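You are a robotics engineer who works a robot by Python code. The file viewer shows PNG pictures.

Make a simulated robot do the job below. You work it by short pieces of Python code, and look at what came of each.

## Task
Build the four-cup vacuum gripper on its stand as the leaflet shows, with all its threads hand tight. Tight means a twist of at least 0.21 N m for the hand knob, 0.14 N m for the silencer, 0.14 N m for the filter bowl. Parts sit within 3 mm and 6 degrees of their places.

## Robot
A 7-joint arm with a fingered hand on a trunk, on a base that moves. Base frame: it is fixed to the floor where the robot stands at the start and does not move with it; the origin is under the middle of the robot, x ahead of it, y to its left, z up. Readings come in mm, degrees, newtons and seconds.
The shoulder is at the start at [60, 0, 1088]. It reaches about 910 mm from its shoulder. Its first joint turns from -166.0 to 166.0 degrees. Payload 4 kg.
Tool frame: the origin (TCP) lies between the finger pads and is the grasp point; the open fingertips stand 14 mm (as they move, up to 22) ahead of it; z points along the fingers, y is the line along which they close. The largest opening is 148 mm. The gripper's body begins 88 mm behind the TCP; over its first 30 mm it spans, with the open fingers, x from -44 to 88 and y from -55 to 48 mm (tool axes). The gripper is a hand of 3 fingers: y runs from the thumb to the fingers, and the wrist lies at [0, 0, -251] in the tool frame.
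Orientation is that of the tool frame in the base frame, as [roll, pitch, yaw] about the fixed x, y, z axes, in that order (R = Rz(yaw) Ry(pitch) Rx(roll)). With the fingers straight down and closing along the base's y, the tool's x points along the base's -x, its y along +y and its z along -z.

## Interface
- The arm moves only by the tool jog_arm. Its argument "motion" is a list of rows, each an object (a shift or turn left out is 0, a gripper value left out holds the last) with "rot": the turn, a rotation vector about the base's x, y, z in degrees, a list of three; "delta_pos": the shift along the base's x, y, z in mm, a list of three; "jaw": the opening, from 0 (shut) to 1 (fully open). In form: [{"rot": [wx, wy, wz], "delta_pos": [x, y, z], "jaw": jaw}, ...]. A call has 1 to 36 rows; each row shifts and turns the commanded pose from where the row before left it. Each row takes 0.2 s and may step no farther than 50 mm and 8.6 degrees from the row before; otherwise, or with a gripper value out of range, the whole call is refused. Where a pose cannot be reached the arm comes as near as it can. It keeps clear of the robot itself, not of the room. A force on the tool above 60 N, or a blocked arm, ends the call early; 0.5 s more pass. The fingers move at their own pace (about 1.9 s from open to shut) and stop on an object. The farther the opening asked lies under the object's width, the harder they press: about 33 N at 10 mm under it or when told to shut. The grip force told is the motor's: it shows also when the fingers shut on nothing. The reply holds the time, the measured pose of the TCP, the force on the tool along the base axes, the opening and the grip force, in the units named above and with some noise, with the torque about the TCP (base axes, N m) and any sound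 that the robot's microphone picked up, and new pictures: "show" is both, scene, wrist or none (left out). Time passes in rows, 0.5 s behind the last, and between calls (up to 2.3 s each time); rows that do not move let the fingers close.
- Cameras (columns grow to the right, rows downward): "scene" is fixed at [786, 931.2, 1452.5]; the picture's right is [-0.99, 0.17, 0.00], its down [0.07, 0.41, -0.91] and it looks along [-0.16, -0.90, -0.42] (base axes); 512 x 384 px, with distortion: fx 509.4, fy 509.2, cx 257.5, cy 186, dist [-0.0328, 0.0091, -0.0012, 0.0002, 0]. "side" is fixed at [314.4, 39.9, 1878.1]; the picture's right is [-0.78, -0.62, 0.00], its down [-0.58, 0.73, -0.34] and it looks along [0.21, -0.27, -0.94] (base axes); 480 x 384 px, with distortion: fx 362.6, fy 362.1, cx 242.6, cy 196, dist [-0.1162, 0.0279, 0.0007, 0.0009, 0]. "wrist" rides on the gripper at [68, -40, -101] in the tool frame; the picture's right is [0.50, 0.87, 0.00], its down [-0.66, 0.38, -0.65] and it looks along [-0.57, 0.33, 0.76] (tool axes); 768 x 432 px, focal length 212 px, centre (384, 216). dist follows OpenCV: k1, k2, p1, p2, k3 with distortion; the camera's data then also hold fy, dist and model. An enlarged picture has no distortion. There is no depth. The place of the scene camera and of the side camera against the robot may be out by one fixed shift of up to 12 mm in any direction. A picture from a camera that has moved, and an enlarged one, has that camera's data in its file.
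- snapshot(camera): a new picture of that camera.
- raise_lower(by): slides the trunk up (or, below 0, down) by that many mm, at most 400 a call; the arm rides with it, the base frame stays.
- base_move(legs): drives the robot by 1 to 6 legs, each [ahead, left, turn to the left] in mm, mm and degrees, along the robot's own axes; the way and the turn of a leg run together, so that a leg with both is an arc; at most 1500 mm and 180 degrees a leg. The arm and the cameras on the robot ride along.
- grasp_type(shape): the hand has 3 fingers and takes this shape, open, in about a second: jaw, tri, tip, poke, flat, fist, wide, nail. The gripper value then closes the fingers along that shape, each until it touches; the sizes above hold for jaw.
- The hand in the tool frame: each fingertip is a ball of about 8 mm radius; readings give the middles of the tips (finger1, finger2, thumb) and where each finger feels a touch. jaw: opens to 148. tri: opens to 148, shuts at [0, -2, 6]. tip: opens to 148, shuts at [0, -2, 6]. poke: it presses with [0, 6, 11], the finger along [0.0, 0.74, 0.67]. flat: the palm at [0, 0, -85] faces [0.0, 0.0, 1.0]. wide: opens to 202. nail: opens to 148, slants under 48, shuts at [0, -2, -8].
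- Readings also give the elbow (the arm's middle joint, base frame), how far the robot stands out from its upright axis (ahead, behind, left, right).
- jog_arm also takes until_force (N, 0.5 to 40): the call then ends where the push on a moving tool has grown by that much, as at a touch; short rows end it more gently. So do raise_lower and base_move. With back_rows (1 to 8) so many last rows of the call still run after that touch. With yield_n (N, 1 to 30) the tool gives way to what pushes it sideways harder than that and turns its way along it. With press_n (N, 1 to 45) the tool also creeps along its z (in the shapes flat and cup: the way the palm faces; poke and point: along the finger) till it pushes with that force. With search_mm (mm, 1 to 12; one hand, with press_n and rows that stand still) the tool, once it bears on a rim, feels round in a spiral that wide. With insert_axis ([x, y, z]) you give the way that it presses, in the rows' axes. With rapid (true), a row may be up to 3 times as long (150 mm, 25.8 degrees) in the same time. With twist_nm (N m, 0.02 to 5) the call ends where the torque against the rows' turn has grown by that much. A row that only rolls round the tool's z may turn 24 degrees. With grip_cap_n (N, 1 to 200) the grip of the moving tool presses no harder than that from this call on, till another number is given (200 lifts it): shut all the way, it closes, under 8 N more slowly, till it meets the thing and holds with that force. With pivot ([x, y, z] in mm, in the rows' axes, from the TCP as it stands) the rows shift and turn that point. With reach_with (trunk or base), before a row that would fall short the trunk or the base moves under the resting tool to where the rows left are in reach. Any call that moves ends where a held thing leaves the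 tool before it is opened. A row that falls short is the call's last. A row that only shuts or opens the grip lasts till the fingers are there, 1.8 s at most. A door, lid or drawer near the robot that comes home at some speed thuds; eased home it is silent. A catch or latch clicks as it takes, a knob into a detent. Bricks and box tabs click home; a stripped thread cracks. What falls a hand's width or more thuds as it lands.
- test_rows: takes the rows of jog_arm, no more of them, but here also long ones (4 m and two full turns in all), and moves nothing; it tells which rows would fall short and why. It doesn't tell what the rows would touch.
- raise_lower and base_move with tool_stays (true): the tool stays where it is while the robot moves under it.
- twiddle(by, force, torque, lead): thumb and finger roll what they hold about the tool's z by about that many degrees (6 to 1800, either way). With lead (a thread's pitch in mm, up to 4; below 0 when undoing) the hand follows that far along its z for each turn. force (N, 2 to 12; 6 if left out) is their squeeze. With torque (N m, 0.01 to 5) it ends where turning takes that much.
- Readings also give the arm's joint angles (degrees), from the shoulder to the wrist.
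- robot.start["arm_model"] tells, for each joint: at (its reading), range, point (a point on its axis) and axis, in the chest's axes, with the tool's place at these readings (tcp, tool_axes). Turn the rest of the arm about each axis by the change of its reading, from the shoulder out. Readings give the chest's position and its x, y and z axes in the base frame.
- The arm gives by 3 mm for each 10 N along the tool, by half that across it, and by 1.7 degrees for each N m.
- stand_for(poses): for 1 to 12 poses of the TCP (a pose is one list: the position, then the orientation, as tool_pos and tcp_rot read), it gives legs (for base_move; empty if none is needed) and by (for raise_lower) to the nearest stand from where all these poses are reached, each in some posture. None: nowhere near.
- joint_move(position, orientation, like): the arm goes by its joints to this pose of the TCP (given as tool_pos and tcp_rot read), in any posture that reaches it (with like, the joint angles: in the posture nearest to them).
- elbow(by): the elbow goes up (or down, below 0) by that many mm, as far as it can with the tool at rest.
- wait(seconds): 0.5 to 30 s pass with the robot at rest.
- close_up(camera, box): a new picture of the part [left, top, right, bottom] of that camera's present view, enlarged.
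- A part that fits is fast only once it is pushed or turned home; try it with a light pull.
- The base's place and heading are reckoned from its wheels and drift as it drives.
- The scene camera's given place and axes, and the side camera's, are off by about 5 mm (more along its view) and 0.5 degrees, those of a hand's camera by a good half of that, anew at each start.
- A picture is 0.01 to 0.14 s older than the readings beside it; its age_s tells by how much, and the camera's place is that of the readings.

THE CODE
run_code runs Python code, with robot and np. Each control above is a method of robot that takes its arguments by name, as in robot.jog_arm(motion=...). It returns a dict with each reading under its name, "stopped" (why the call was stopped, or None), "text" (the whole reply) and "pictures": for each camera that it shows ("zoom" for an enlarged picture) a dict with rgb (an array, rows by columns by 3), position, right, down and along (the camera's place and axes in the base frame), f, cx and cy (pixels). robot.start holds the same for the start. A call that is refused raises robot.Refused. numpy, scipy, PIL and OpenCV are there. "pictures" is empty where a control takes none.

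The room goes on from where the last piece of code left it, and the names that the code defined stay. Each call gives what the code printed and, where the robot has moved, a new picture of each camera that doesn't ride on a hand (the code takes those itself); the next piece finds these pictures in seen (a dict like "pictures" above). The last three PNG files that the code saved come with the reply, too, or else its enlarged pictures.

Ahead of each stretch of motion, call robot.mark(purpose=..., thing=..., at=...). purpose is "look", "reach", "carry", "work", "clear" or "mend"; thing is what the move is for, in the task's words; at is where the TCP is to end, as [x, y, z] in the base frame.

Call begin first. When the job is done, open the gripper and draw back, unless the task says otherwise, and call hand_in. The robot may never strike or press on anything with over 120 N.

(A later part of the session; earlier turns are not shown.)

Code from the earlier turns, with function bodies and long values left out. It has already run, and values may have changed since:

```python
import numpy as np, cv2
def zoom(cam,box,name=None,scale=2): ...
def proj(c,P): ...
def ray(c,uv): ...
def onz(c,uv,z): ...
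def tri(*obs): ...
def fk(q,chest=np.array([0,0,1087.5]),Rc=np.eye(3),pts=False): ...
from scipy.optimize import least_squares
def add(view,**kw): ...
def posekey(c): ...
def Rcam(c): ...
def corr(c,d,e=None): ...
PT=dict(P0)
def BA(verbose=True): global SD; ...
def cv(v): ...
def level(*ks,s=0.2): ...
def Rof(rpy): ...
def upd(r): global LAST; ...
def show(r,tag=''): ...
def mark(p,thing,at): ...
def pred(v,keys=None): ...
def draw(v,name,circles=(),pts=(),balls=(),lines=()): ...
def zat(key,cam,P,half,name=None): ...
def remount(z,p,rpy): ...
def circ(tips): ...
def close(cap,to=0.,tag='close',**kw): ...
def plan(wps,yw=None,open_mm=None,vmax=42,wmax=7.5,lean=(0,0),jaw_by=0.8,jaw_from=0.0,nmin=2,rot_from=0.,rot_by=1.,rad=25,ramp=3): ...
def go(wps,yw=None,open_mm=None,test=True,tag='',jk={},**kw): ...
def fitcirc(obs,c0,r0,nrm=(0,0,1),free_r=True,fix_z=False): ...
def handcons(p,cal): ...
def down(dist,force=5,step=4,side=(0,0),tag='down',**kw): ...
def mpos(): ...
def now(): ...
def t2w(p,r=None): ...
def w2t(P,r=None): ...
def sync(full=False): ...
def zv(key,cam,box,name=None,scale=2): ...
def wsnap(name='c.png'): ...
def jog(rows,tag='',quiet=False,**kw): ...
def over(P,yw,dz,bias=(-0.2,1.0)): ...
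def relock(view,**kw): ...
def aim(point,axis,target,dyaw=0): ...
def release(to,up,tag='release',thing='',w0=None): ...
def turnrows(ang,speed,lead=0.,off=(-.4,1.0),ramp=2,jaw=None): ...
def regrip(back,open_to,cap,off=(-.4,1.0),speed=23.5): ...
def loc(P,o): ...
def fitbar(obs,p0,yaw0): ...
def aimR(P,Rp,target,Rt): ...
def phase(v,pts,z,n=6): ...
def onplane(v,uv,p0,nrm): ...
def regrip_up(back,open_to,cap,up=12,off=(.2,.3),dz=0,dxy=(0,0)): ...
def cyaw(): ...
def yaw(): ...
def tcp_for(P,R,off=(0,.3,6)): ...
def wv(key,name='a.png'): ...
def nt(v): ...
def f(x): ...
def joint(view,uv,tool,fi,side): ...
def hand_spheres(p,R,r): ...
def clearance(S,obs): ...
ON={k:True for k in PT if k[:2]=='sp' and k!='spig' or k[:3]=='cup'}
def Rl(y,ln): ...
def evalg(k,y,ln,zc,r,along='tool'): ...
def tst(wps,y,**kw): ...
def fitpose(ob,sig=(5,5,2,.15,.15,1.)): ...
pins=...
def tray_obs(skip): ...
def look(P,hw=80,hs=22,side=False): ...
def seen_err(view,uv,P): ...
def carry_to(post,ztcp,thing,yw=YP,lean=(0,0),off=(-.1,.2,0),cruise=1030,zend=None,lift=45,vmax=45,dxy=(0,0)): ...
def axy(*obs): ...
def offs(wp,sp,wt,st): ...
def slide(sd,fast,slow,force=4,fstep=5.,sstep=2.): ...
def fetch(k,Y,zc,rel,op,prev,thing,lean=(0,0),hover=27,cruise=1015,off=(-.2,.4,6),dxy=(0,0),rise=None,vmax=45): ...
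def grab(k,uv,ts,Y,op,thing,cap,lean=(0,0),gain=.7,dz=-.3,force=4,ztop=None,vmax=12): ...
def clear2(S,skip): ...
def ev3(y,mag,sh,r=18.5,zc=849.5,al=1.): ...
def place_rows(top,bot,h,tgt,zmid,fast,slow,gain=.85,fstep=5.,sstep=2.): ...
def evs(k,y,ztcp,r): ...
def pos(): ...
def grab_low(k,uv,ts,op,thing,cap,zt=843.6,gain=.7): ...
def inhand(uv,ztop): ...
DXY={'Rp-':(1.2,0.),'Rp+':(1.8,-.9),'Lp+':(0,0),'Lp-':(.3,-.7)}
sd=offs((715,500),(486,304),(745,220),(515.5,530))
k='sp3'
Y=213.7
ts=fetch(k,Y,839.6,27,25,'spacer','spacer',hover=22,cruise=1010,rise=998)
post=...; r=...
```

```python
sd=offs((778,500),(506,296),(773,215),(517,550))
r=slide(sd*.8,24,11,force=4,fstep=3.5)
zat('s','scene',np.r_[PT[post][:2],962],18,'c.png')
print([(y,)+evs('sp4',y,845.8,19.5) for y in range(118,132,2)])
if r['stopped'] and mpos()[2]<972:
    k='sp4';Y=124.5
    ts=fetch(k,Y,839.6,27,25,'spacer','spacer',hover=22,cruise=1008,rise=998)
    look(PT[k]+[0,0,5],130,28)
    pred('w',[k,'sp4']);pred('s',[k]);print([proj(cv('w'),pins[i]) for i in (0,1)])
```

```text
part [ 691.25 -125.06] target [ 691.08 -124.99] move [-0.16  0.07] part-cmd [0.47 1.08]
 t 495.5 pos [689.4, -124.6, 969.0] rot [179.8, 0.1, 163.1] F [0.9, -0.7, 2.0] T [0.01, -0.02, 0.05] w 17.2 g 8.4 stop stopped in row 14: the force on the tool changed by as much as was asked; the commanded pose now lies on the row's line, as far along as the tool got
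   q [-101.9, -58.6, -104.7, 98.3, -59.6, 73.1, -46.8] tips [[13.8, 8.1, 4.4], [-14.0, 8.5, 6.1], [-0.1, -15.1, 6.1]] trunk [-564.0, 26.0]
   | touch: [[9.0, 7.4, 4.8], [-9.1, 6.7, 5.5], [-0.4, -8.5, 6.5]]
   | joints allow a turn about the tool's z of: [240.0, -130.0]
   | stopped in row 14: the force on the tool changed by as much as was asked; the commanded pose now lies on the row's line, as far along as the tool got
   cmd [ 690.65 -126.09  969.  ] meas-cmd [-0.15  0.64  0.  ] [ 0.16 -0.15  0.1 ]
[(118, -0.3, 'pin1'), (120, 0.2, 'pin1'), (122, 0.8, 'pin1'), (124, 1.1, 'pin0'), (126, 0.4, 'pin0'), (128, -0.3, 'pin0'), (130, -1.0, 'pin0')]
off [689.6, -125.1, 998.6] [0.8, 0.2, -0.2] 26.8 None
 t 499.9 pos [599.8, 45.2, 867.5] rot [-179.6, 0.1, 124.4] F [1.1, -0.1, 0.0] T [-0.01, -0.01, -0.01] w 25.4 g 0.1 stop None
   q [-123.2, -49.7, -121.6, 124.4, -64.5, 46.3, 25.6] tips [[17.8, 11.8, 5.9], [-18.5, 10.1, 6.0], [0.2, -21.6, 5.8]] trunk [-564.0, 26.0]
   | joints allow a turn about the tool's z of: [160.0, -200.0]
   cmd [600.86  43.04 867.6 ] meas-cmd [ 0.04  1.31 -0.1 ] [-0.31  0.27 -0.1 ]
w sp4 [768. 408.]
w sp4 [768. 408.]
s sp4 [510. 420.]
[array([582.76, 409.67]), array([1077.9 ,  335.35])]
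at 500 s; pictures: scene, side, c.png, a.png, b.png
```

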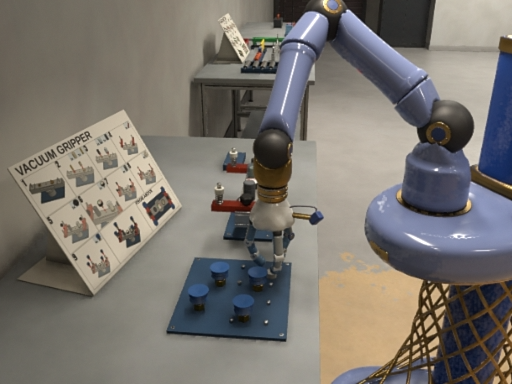

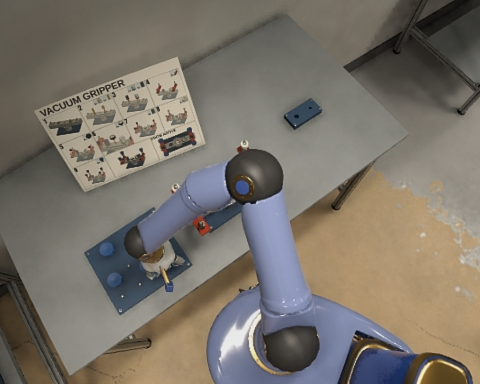

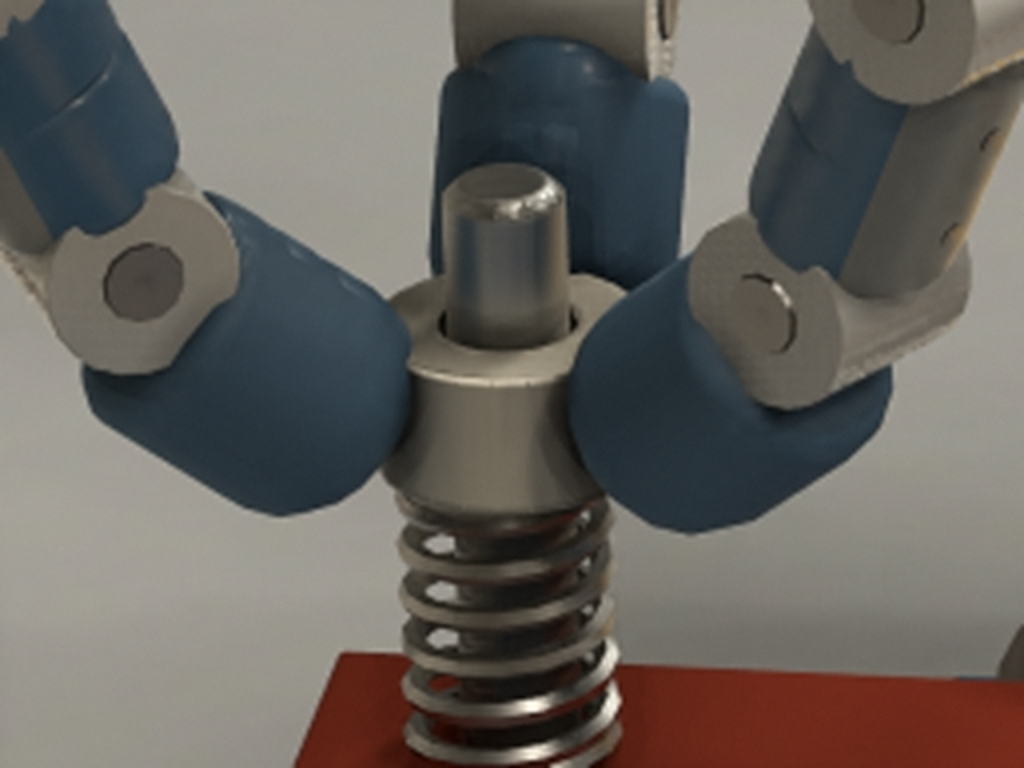

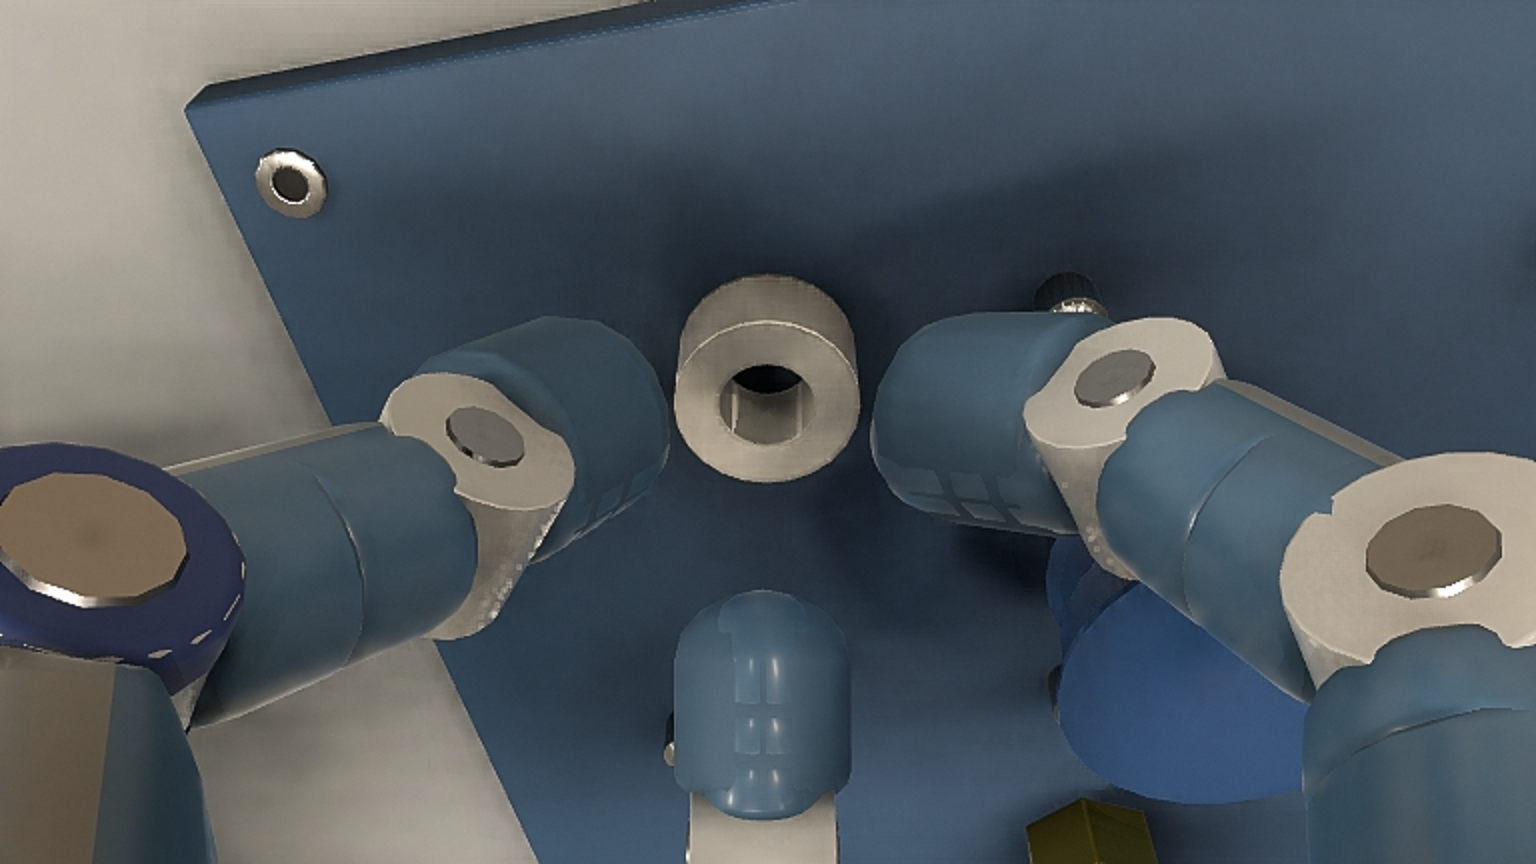

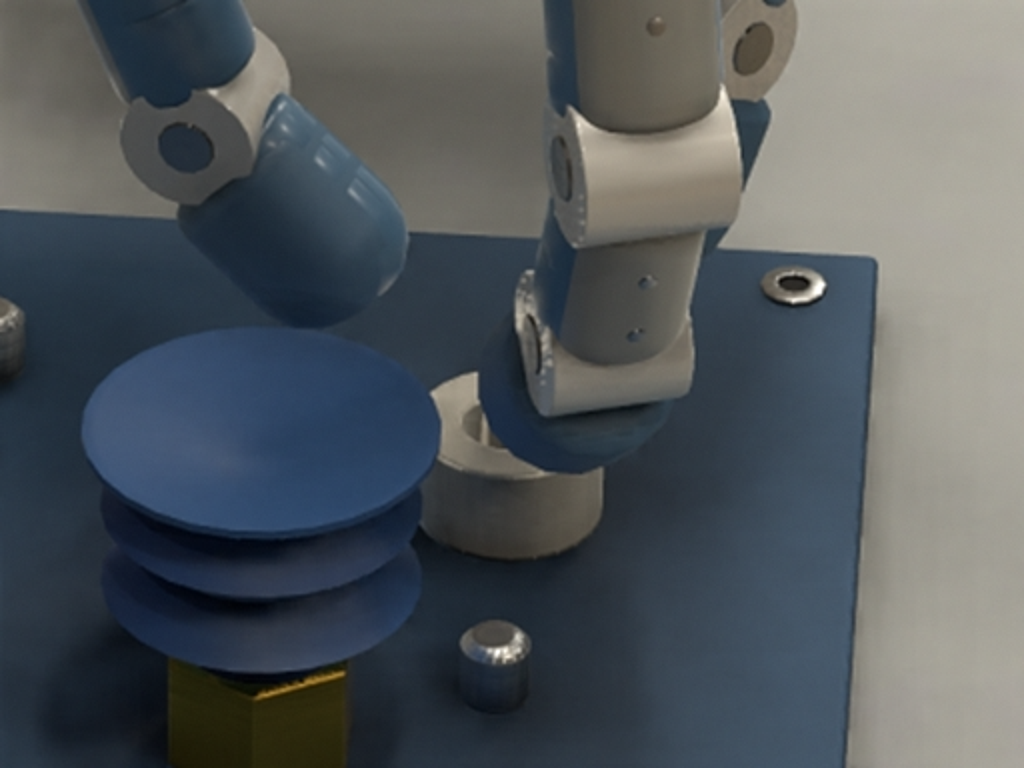

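```python
r=grab_low(k,(767,404),ts,25,'spacer',8,zt=845.1,gain=.4)
if 14<r['width']<20.5:
    ON[k]=False;post='Lp-'
    r=carry_to(post,1001.5,'spacer',zend=970,lift=50,cruise=1018,off=(0,.6,0),dxy=DXY[post])
    look(PT[post]+[0,0,12],60,16)
    pred('w',[post]);pred('s',[post])
```

```text
seen-map [-0.62  0.11  0.  ]
 t 501.8 pos [598.1, 44.7, 844.4] rot [-179.8, 0.1, 124.6] F [0.1, 0.3, -0.2] T [0.02, -0.02, -0.01] w 25.4 g 0.1 stop None
   q [-125.0, -51.9, -124.9, 124.5, -68.6, 44.2, 28.3] tips [[17.8, 11.8, 5.9], [-18.5, 10.1, 6.0], [0.2, -21.6, 5.8]] trunk [-564.0, 26.0]
   | joints allow a turn about the tool's z of: [160.0, -200.0]
   cmd [600.6   42.87 845.18] meas-cmd [-1.4   0.98 -0.78] [-0.2   0.11  0.1 ]
 t 502.7 pos [598.5, 44.6, 844.3] rot [-179.8, 0.1, 124.6] F [0.1, -0.2, -0.8] T [-0.01, 0.02, 0.02] w 18.0 g 8.3 stop None
   q [-125.0, -52.0, -124.9, 124.4, -68.6, 44.2, 28.2] tips [[15.6, 8.3, 5.0], [-13.7, 7.3, 4.7], [-0.4, -16.1, 5.4]] trunk [-564.0, 26.0]
   | mean force: [-0.06, -0.13, 0.02]
   | touch: [[10.2, 5.7, 5.7], [-8.7, 5.1, 6.6], [0.7, -10.1, 4.5]]
   | joints allow a turn about the tool's z of: [160.0, -200.0]
   cmd [600.6   42.87 845.18] meas-cmd [-1.    0.88 -0.88] [-0.2   0.11  0.1 ]
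(array([1.21, 0.29]), np.float64(16.47114457925166))
 t 505.4 pos [571.2, -93.6, 1001.2] rot [-179.8, -0.1, 162.8] F [0.6, 0.7, -0.2] T [-0.04, 0.0, -0.01] w 17.8 g 8.2 stop None
   q [-82.3, -49.6, -89.7, 123.3, -54.4, 69.6, -38.9] tips [[15.6, 8.3, 5.0], [-13.8, 7.1, 6.7], [0.3, -14.4, 4.4]] trunk [-564.0, 26.0]
   | touch: [[11.1, 6.1, 4.6], [-7.2, 6.8, 6.2], [0.4, -10.2, 5.1]]
   | joints allow a turn about the tool's z of: [250.0, -140.0]
   cmd [ 572.05  -93.26 1001.5 ] meas-cmd [ 0.25 -1.19 -0.3 ] [-0.16  0.15 -0.2 ]
w Lp- [765. 301.]
s Lp- [512. 530.]
at 505 s; pictures: scene, side, a.png, b.png
```

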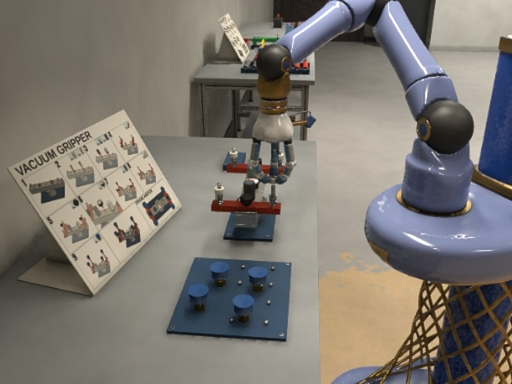

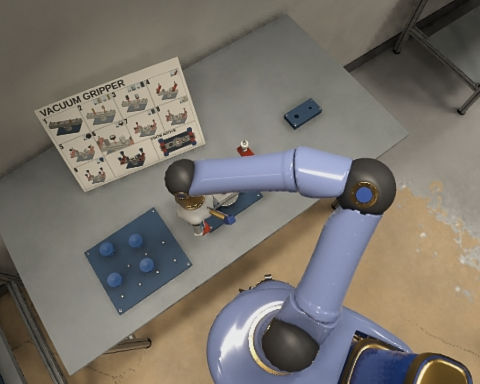

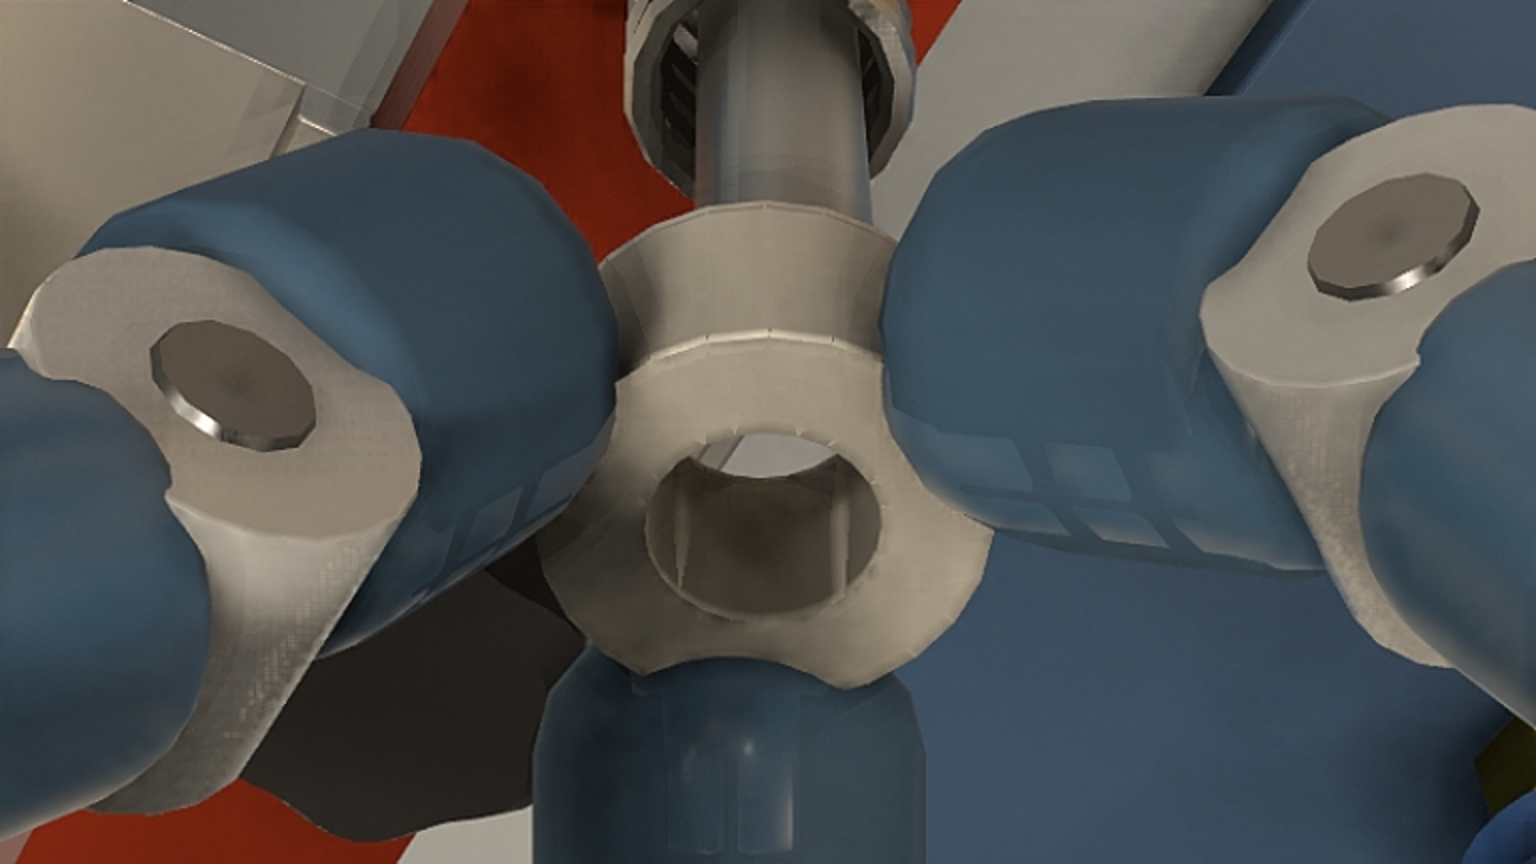

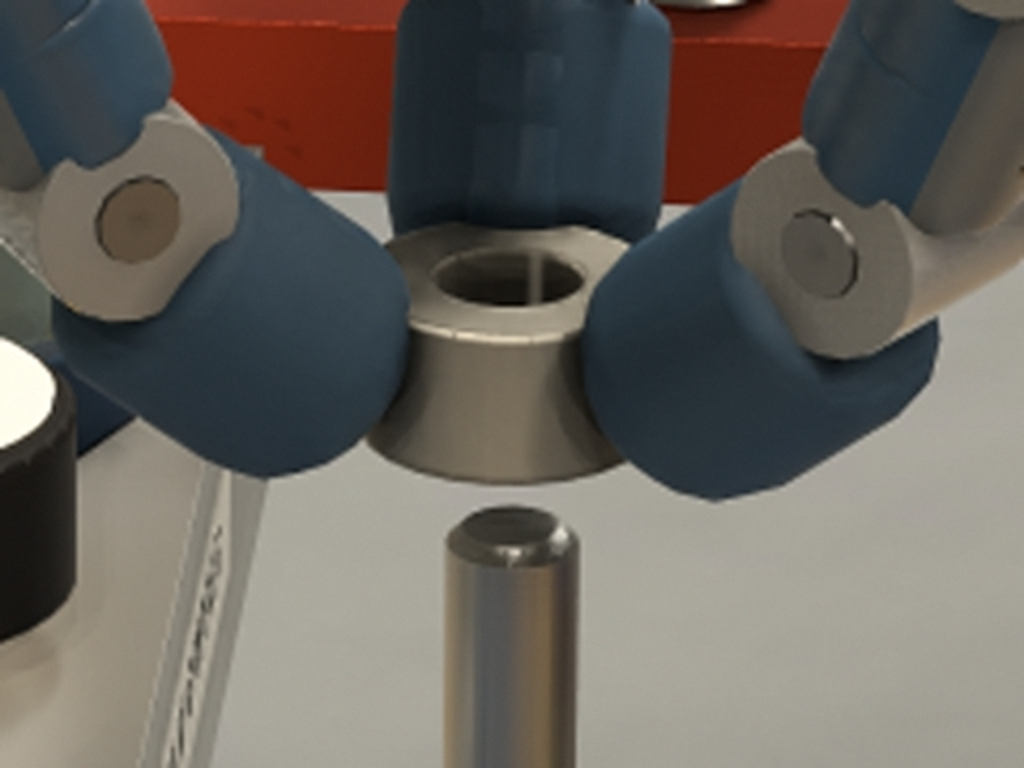

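```python
sd=offs((763,500),(511,278),(783,200),(512,545))
r=slide(sd*.7,24,11,force=4,fstep=3.5)
zat('s','scene',np.r_[PT[post][:2],962],18,'c.png')
ON0=dict(ON)
for kk in ['cup2','cup1','cup4','cup3']:
    print(kk,[(y,)+evs(kk,y,862,33) for y in range(133,200,10)]);ON[kk]=False
ON.update(ON0)
zv('lf9','scene',[112,212,152,252],'a.png');zv('lf9b','scene',[78,236,122,284],'b.png')
```

```text
part [572.23 -92.24] target [572.18 -90.77] move [-0.05  1.46] part-cmd [0.18 1.02]
 t 509.0 pos [571.5, -91.3, 969.6] rot [-179.8, -0.3, 162.7] F [0.5, -0.1, 1.5] T [-0.01, 0.0, 0.02] w 18.0 g 8.2 stop stopped in row 14: the force on the tool changed by as much as was asked; the commanded pose now lies on the row's line, as far along as the tool got
   q [-84.9, -50.9, -94.7, 125.4, -58.3, 65.6, -36.3] tips [[13.7, 8.4, 5.2], [-14.0, 7.3, 5.8], [0.3, -14.4, 4.4]] trunk [-563.0, 27.0]
   | touch: [[8.8, 4.9, 5.1], [-9.1, 5.3, 6.4], [0.9, -9.5, 4.6]]
   | joints allow a turn about the tool's z of: [240.0, -140.0]
   | stopped in row 14: the force on the tool changed by as much as was asked; the commanded pose now lies on the row's line, as far along as the tool got
   cmd [572.01 -92.24 969.6 ] meas-cmd [0.59 0.09 0.  ] [-0.1   0.35 -0.3 ]
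cup2 [(133, 3.2, 'cup1'), (143, 5.7, 'cup1'), (153, 11.2, 'cup1'), (163, 18.5, 'cup1'), (173, 19.6, 'pin6'), (183, 16.1, 'pin1'), (193, 13.1, 'pin1')]
cup1 [(133, 23.6, 'pin6'), (143, 23.3, 'pin6'), (153, 21.5, 'pin5'), (163, 16.8, 'pin5'), (173, 12.8, 'pin5'), (183, 9.9, 'pin5'), (193, 8.8, 'pin5')]
cup4 [(133, 13.8, 'pin7'), (143, 11.9, 'pin7'), (153, 10.7, 'pin7'), (163, 10.5, 'pin7'), (173, 9.7, 'pin3'), (183, 9.3, 'pin3'), (193, 10.4, 'pin3')]
cup3 [(133, 38.5, 'pin6'), (143, 33.9, 'pin7'), (153, 29.9, 'pin7'), (163, 27.8, 'pin7'), (173, 28.0, 'pin7'), (183, 30.5, 'pin7'), (193, 30.0, 'pin6')]
at 509 s; pictures: scene, side, c.png, a.png, b.png
```

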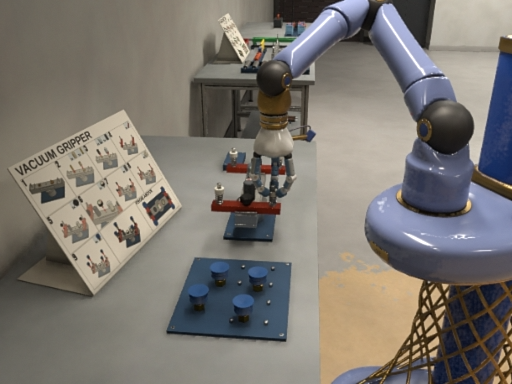

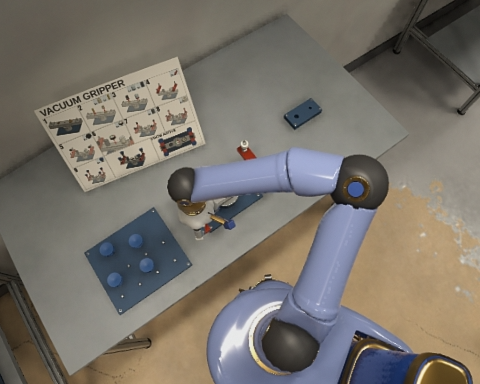

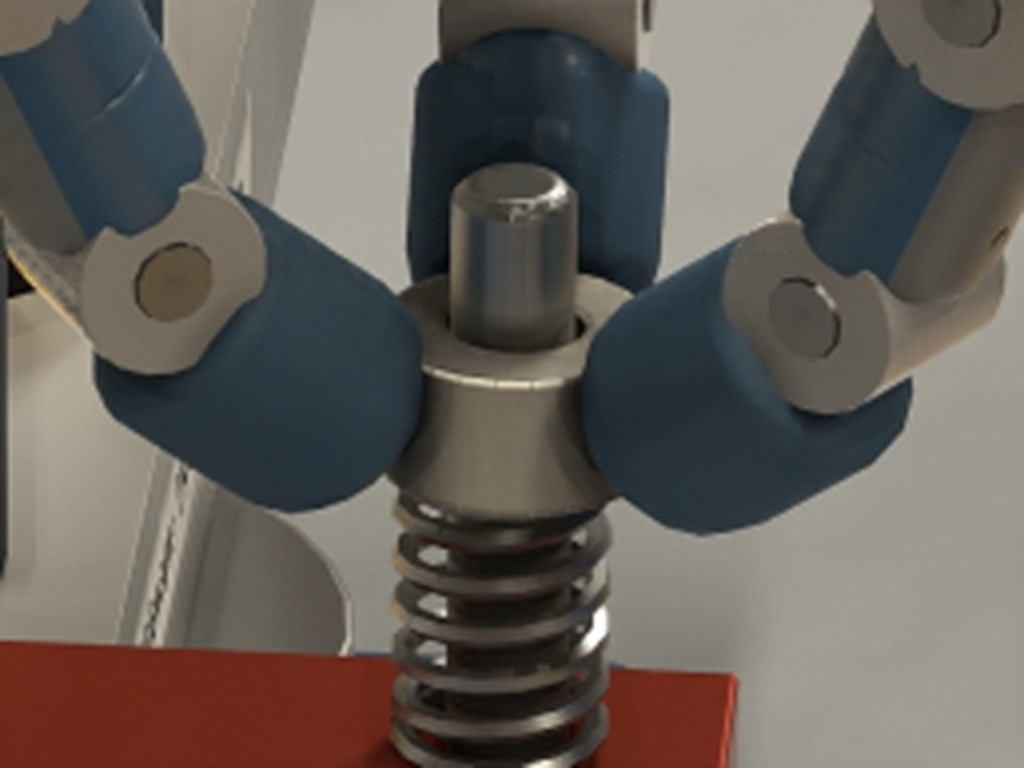

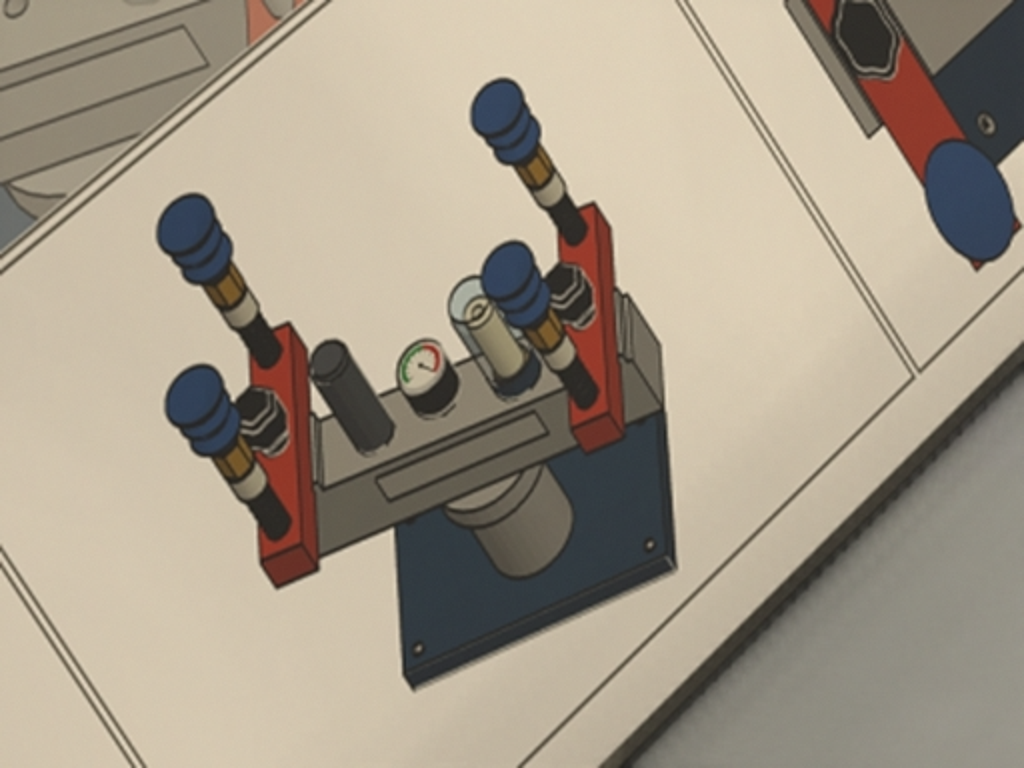

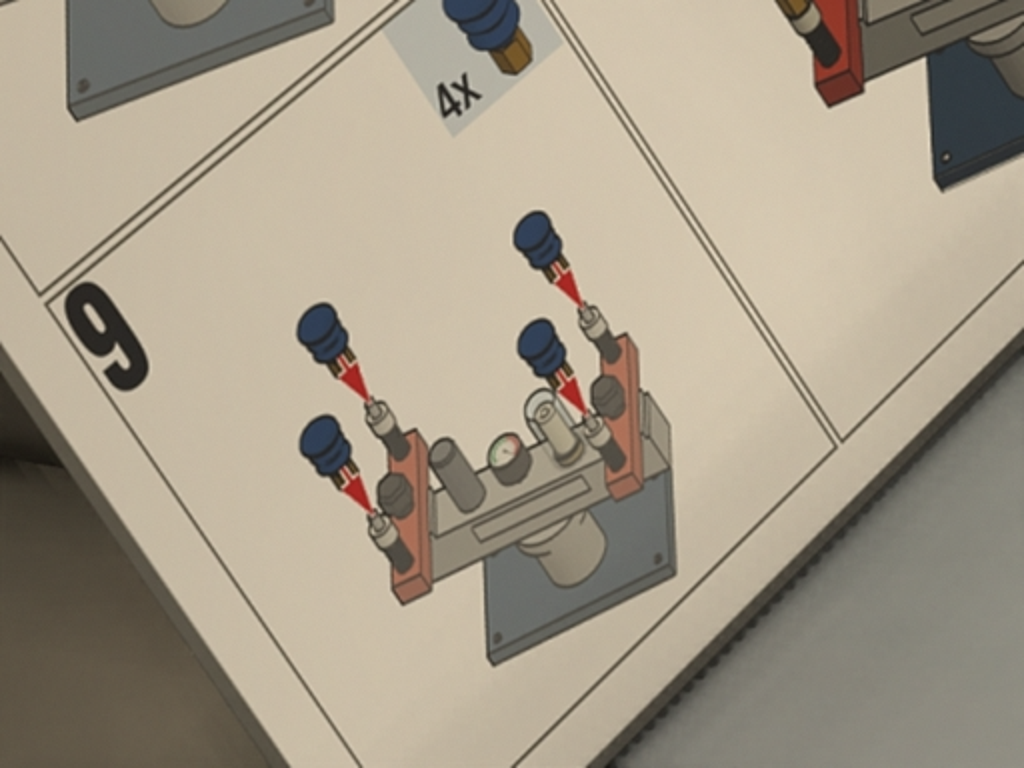

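```python
k='cup2';Y=163.
ts=fetch(k,Y,856,27,52,'spacer','suction cup',hover=34,cruise=1006,rise=998)
look(PT[k]+[0,0,-5],110,28)
pred('w',[k]);pred('s',[k])
```

```text
off [571.1, -91.2, 996.5] [0.4, -0.3, -0.4] 26.2 None
 t 513.0 pos [635.5, 85.6, 894.7] rot [-179.9, -0.2, 162.7] F [0.1, -0.5, 0.1] T [-0.02, -0.02, 0.0] w 50.7 g 0.0 stop None
   q [-126.0, -55.8, -113.0, 115.6, -64.2, 57.8, -11.1] tips [[29.3, 17.0, 5.4], [-28.9, 17.3, 5.7], [0.6, -34.0, 6.6]] trunk [-563.0, 27.0]
   | joints allow a turn about the tool's z of: [200.0, -170.0]
   cmd [637.15  83.38 896.  ] meas-cmd [-0.55  1.37 -1.3 ] [-0.04  0.22 -0.3 ]
w cup2 [768. 459.]
s cup2 [513. 346.]
at 513 s; pictures: scene, side, a.png, b.png
```

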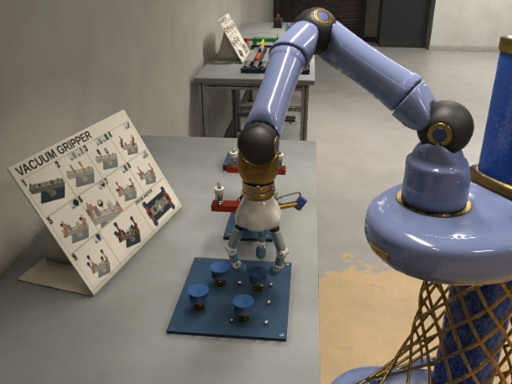

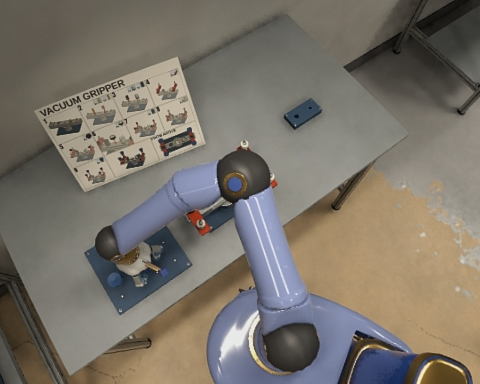

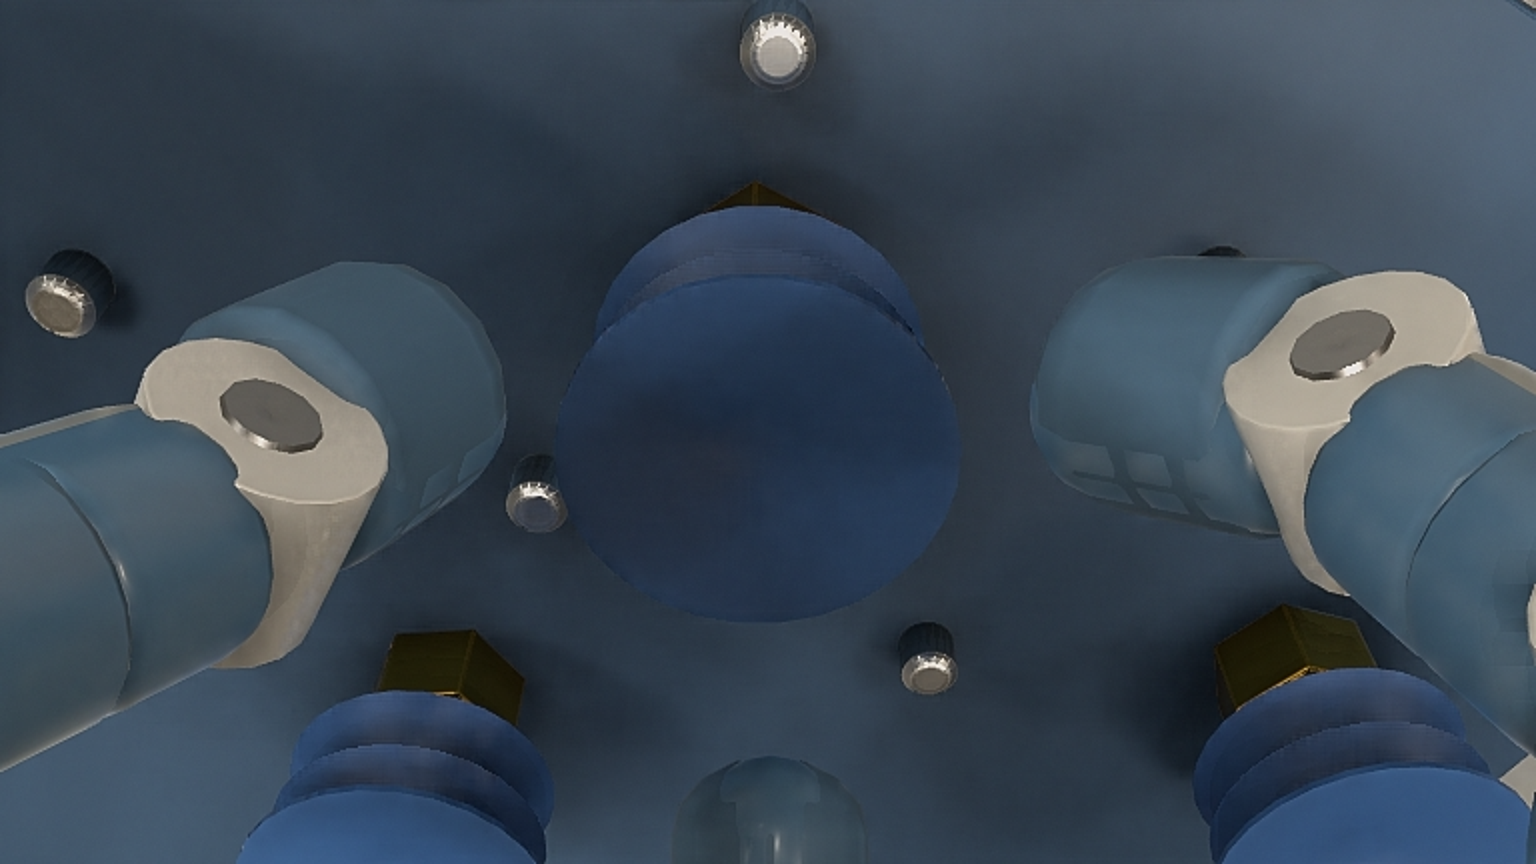

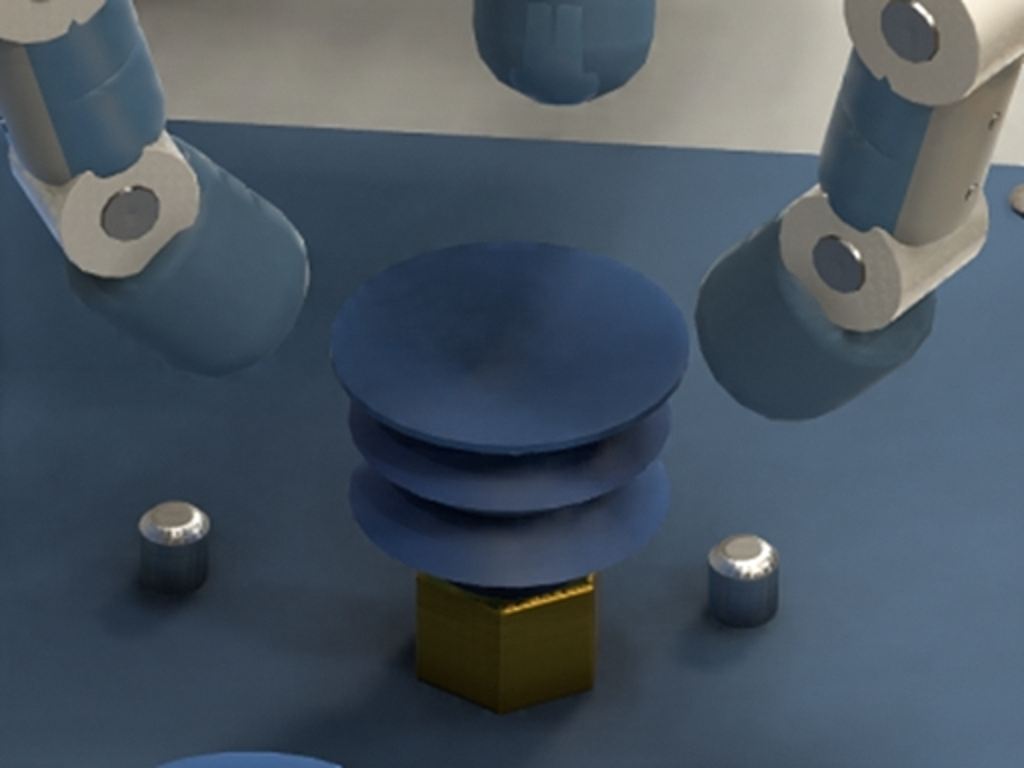

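```python
def rimuv(pts,z=871.6,v='w'):
    c=cv(v);P=np.array([onz(c,uv,z) for uv in pts]);s=least_squares(lambda q:np.linalg.norm(P[:,:2]-q[:2],axis=1)-q[2],[*P.mean(0)[:2],20]);print('rim',np.round(s.x,2));return proj(c,np.r_[s.x[:2],z])
uv=rimuv([(556,445),(960,450),(758,278),(760,622)])
r=grab(k,uv,ts,Y,50,'suction cup',12,gain=.5,dz=0,ztop=871.6)
look(PT[k]+[0,0,-12],110,28)
```

```text
rim [638.48  82.88  19.94]
seen-map [ 1.03 -0.83  0.  ]
 t 515.0 pos [637.9, 84.3, 860.1] rot [-180.0, -0.1, 162.7] F [-0.7, 0.2, -0.1] T [-0.02, -0.02, -0.01] w 49.9 g 0.0 stop None
   q [-128.0, -58.9, -117.1, 115.5, -68.6, 55.0, -9.0] tips [[29.3, 17.0, 5.4], [-28.9, 17.3, 5.7], [-0.4, -33.2, 6.0]] trunk [-563.0, 27.0]
   | joints allow a turn about the tool's z of: [200.0, -170.0]
   cmd [637.77  82.69 862.  ] meas-cmd [ 1.23  0.76 -1.9 ] [ 0.03  0.1  -0.3 ]
 t 516.5 pos [638.0, 84.2, 860.1] rot [-180.0, -0.1, 162.7] F [-0.2, -0.1, -0.5] T [-0.03, 0.03, 0.03] w 31.7 g 8.3 stop None
   q [-128.0, -58.9, -117.2, 115.5, -68.6, 54.9, -8.9] tips [[20.7, 11.8, 6.1], [-20.4, 11.1, 6.2], [-0.1, -23.6, 6.0]] trunk [-563.0, 27.0]
   | mean force: [-0.08, 0.03, 0.19]
   | touch: [[16.2, 8.5, 5.0], [-14.7, 9.0, 5.2], [1.6, -18.0, 5.1]]
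   | joints allow a turn about the tool's z of: [200.0, -170.0]
   cmd [637.77  82.69 862.  ] meas-cmd [ 1.33  0.66 -1.9 ] [ 0.03  0.1  -0.3 ]
(array([ 0.35, -0.05]), np.float64(23.55296641068489))
at 517 s; pictures: scene, side, a.png, b.png
```

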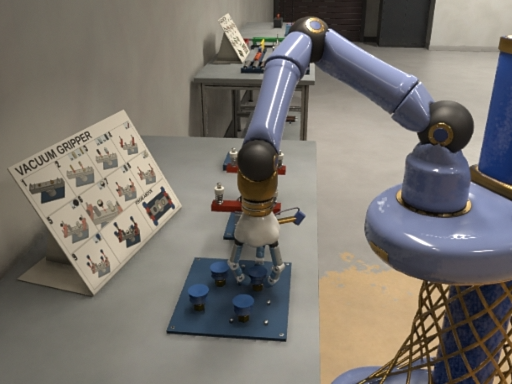

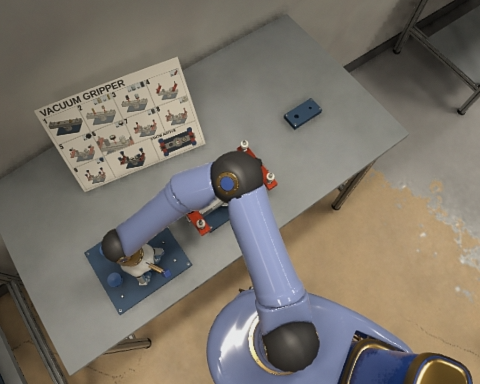

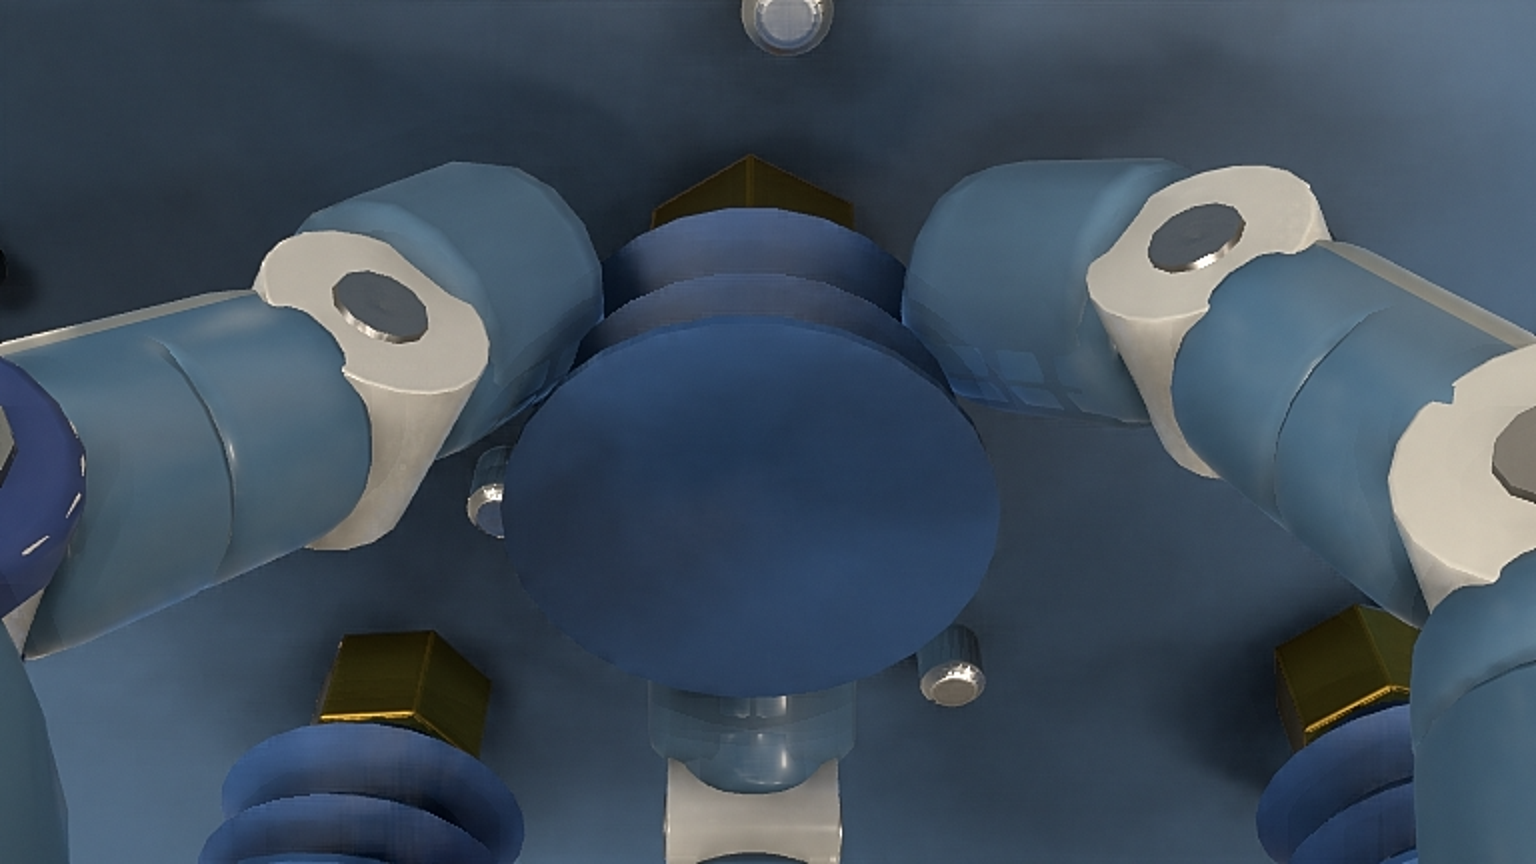

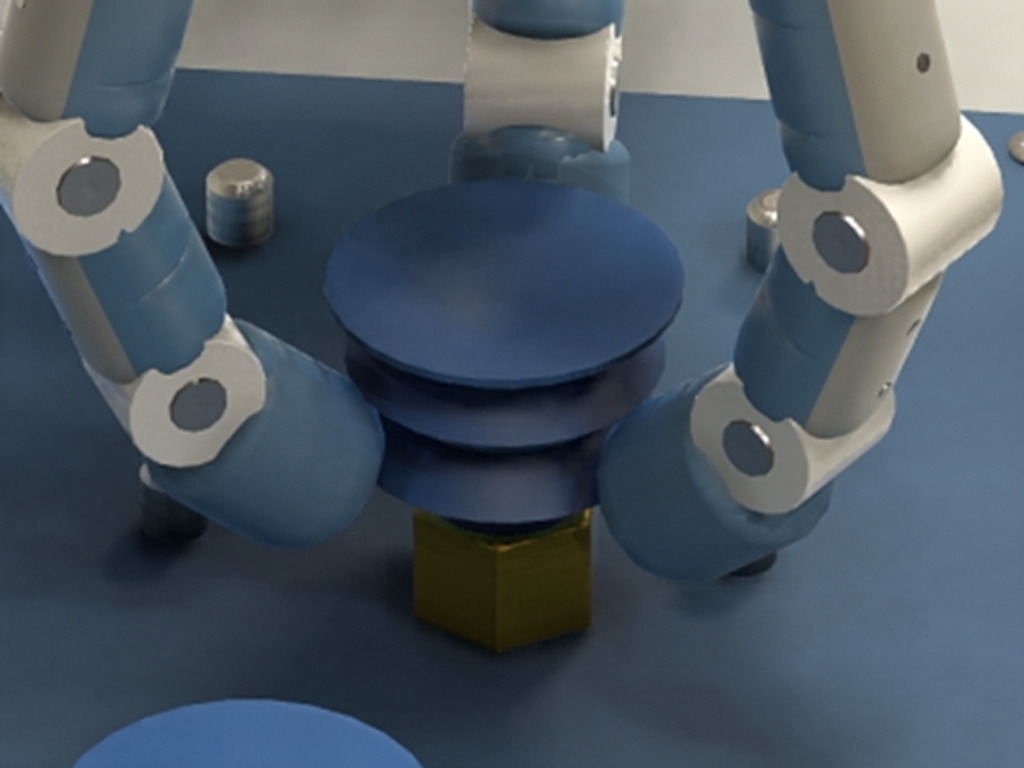

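```python
ON[k]=False;post='Rp-'
r=carry_to(post,1018.5,'suction cup',zend=997,lift=60,cruise=1038,off=(0,.3,0),dxy=DXY[post])
look(PT[post]+[0,0,22],110,20)
zat('w2','wrist',PT[post]+[0,0,5],40,'c.png')
pred('w',[post]);pred('s',[post])
```

```text
t 520.1 pos [510.5, -313.0, 1015.0] rot [179.8, 0.0, 162.8] F [-0.6, -0.2, -0.9] T [-0.01, 0.02, -0.01] w 32.1 g 8.2 stop None
   q [-59.7, -59.1, -90.4, 107.6, -60.3, 80.8, -73.2] tips [[20.5, 9.9, 6.5], [-20.4, 11.1, 6.2], [-0.1, -23.6, 6.0]] trunk [-563.0, 27.0]
   | touch: [[15.5, 7.8, 4.4], [-14.8, 8.7, 5.3], [0.5, -18.2, 4.9]]
   | joints allow a turn about the tool's z of: [280.0, -100.0]
   cmd [ 510.73 -313.18 1018.5 ] meas-cmd [ 0.87 -0.67 -3.5 ] [ 0.19 -0.06 -0.2 ]
w Rp- [766. 311.]
s Rp- [507. 583.]
at 520 s; pictures: scene, side, a.png, b.png, c.png
```

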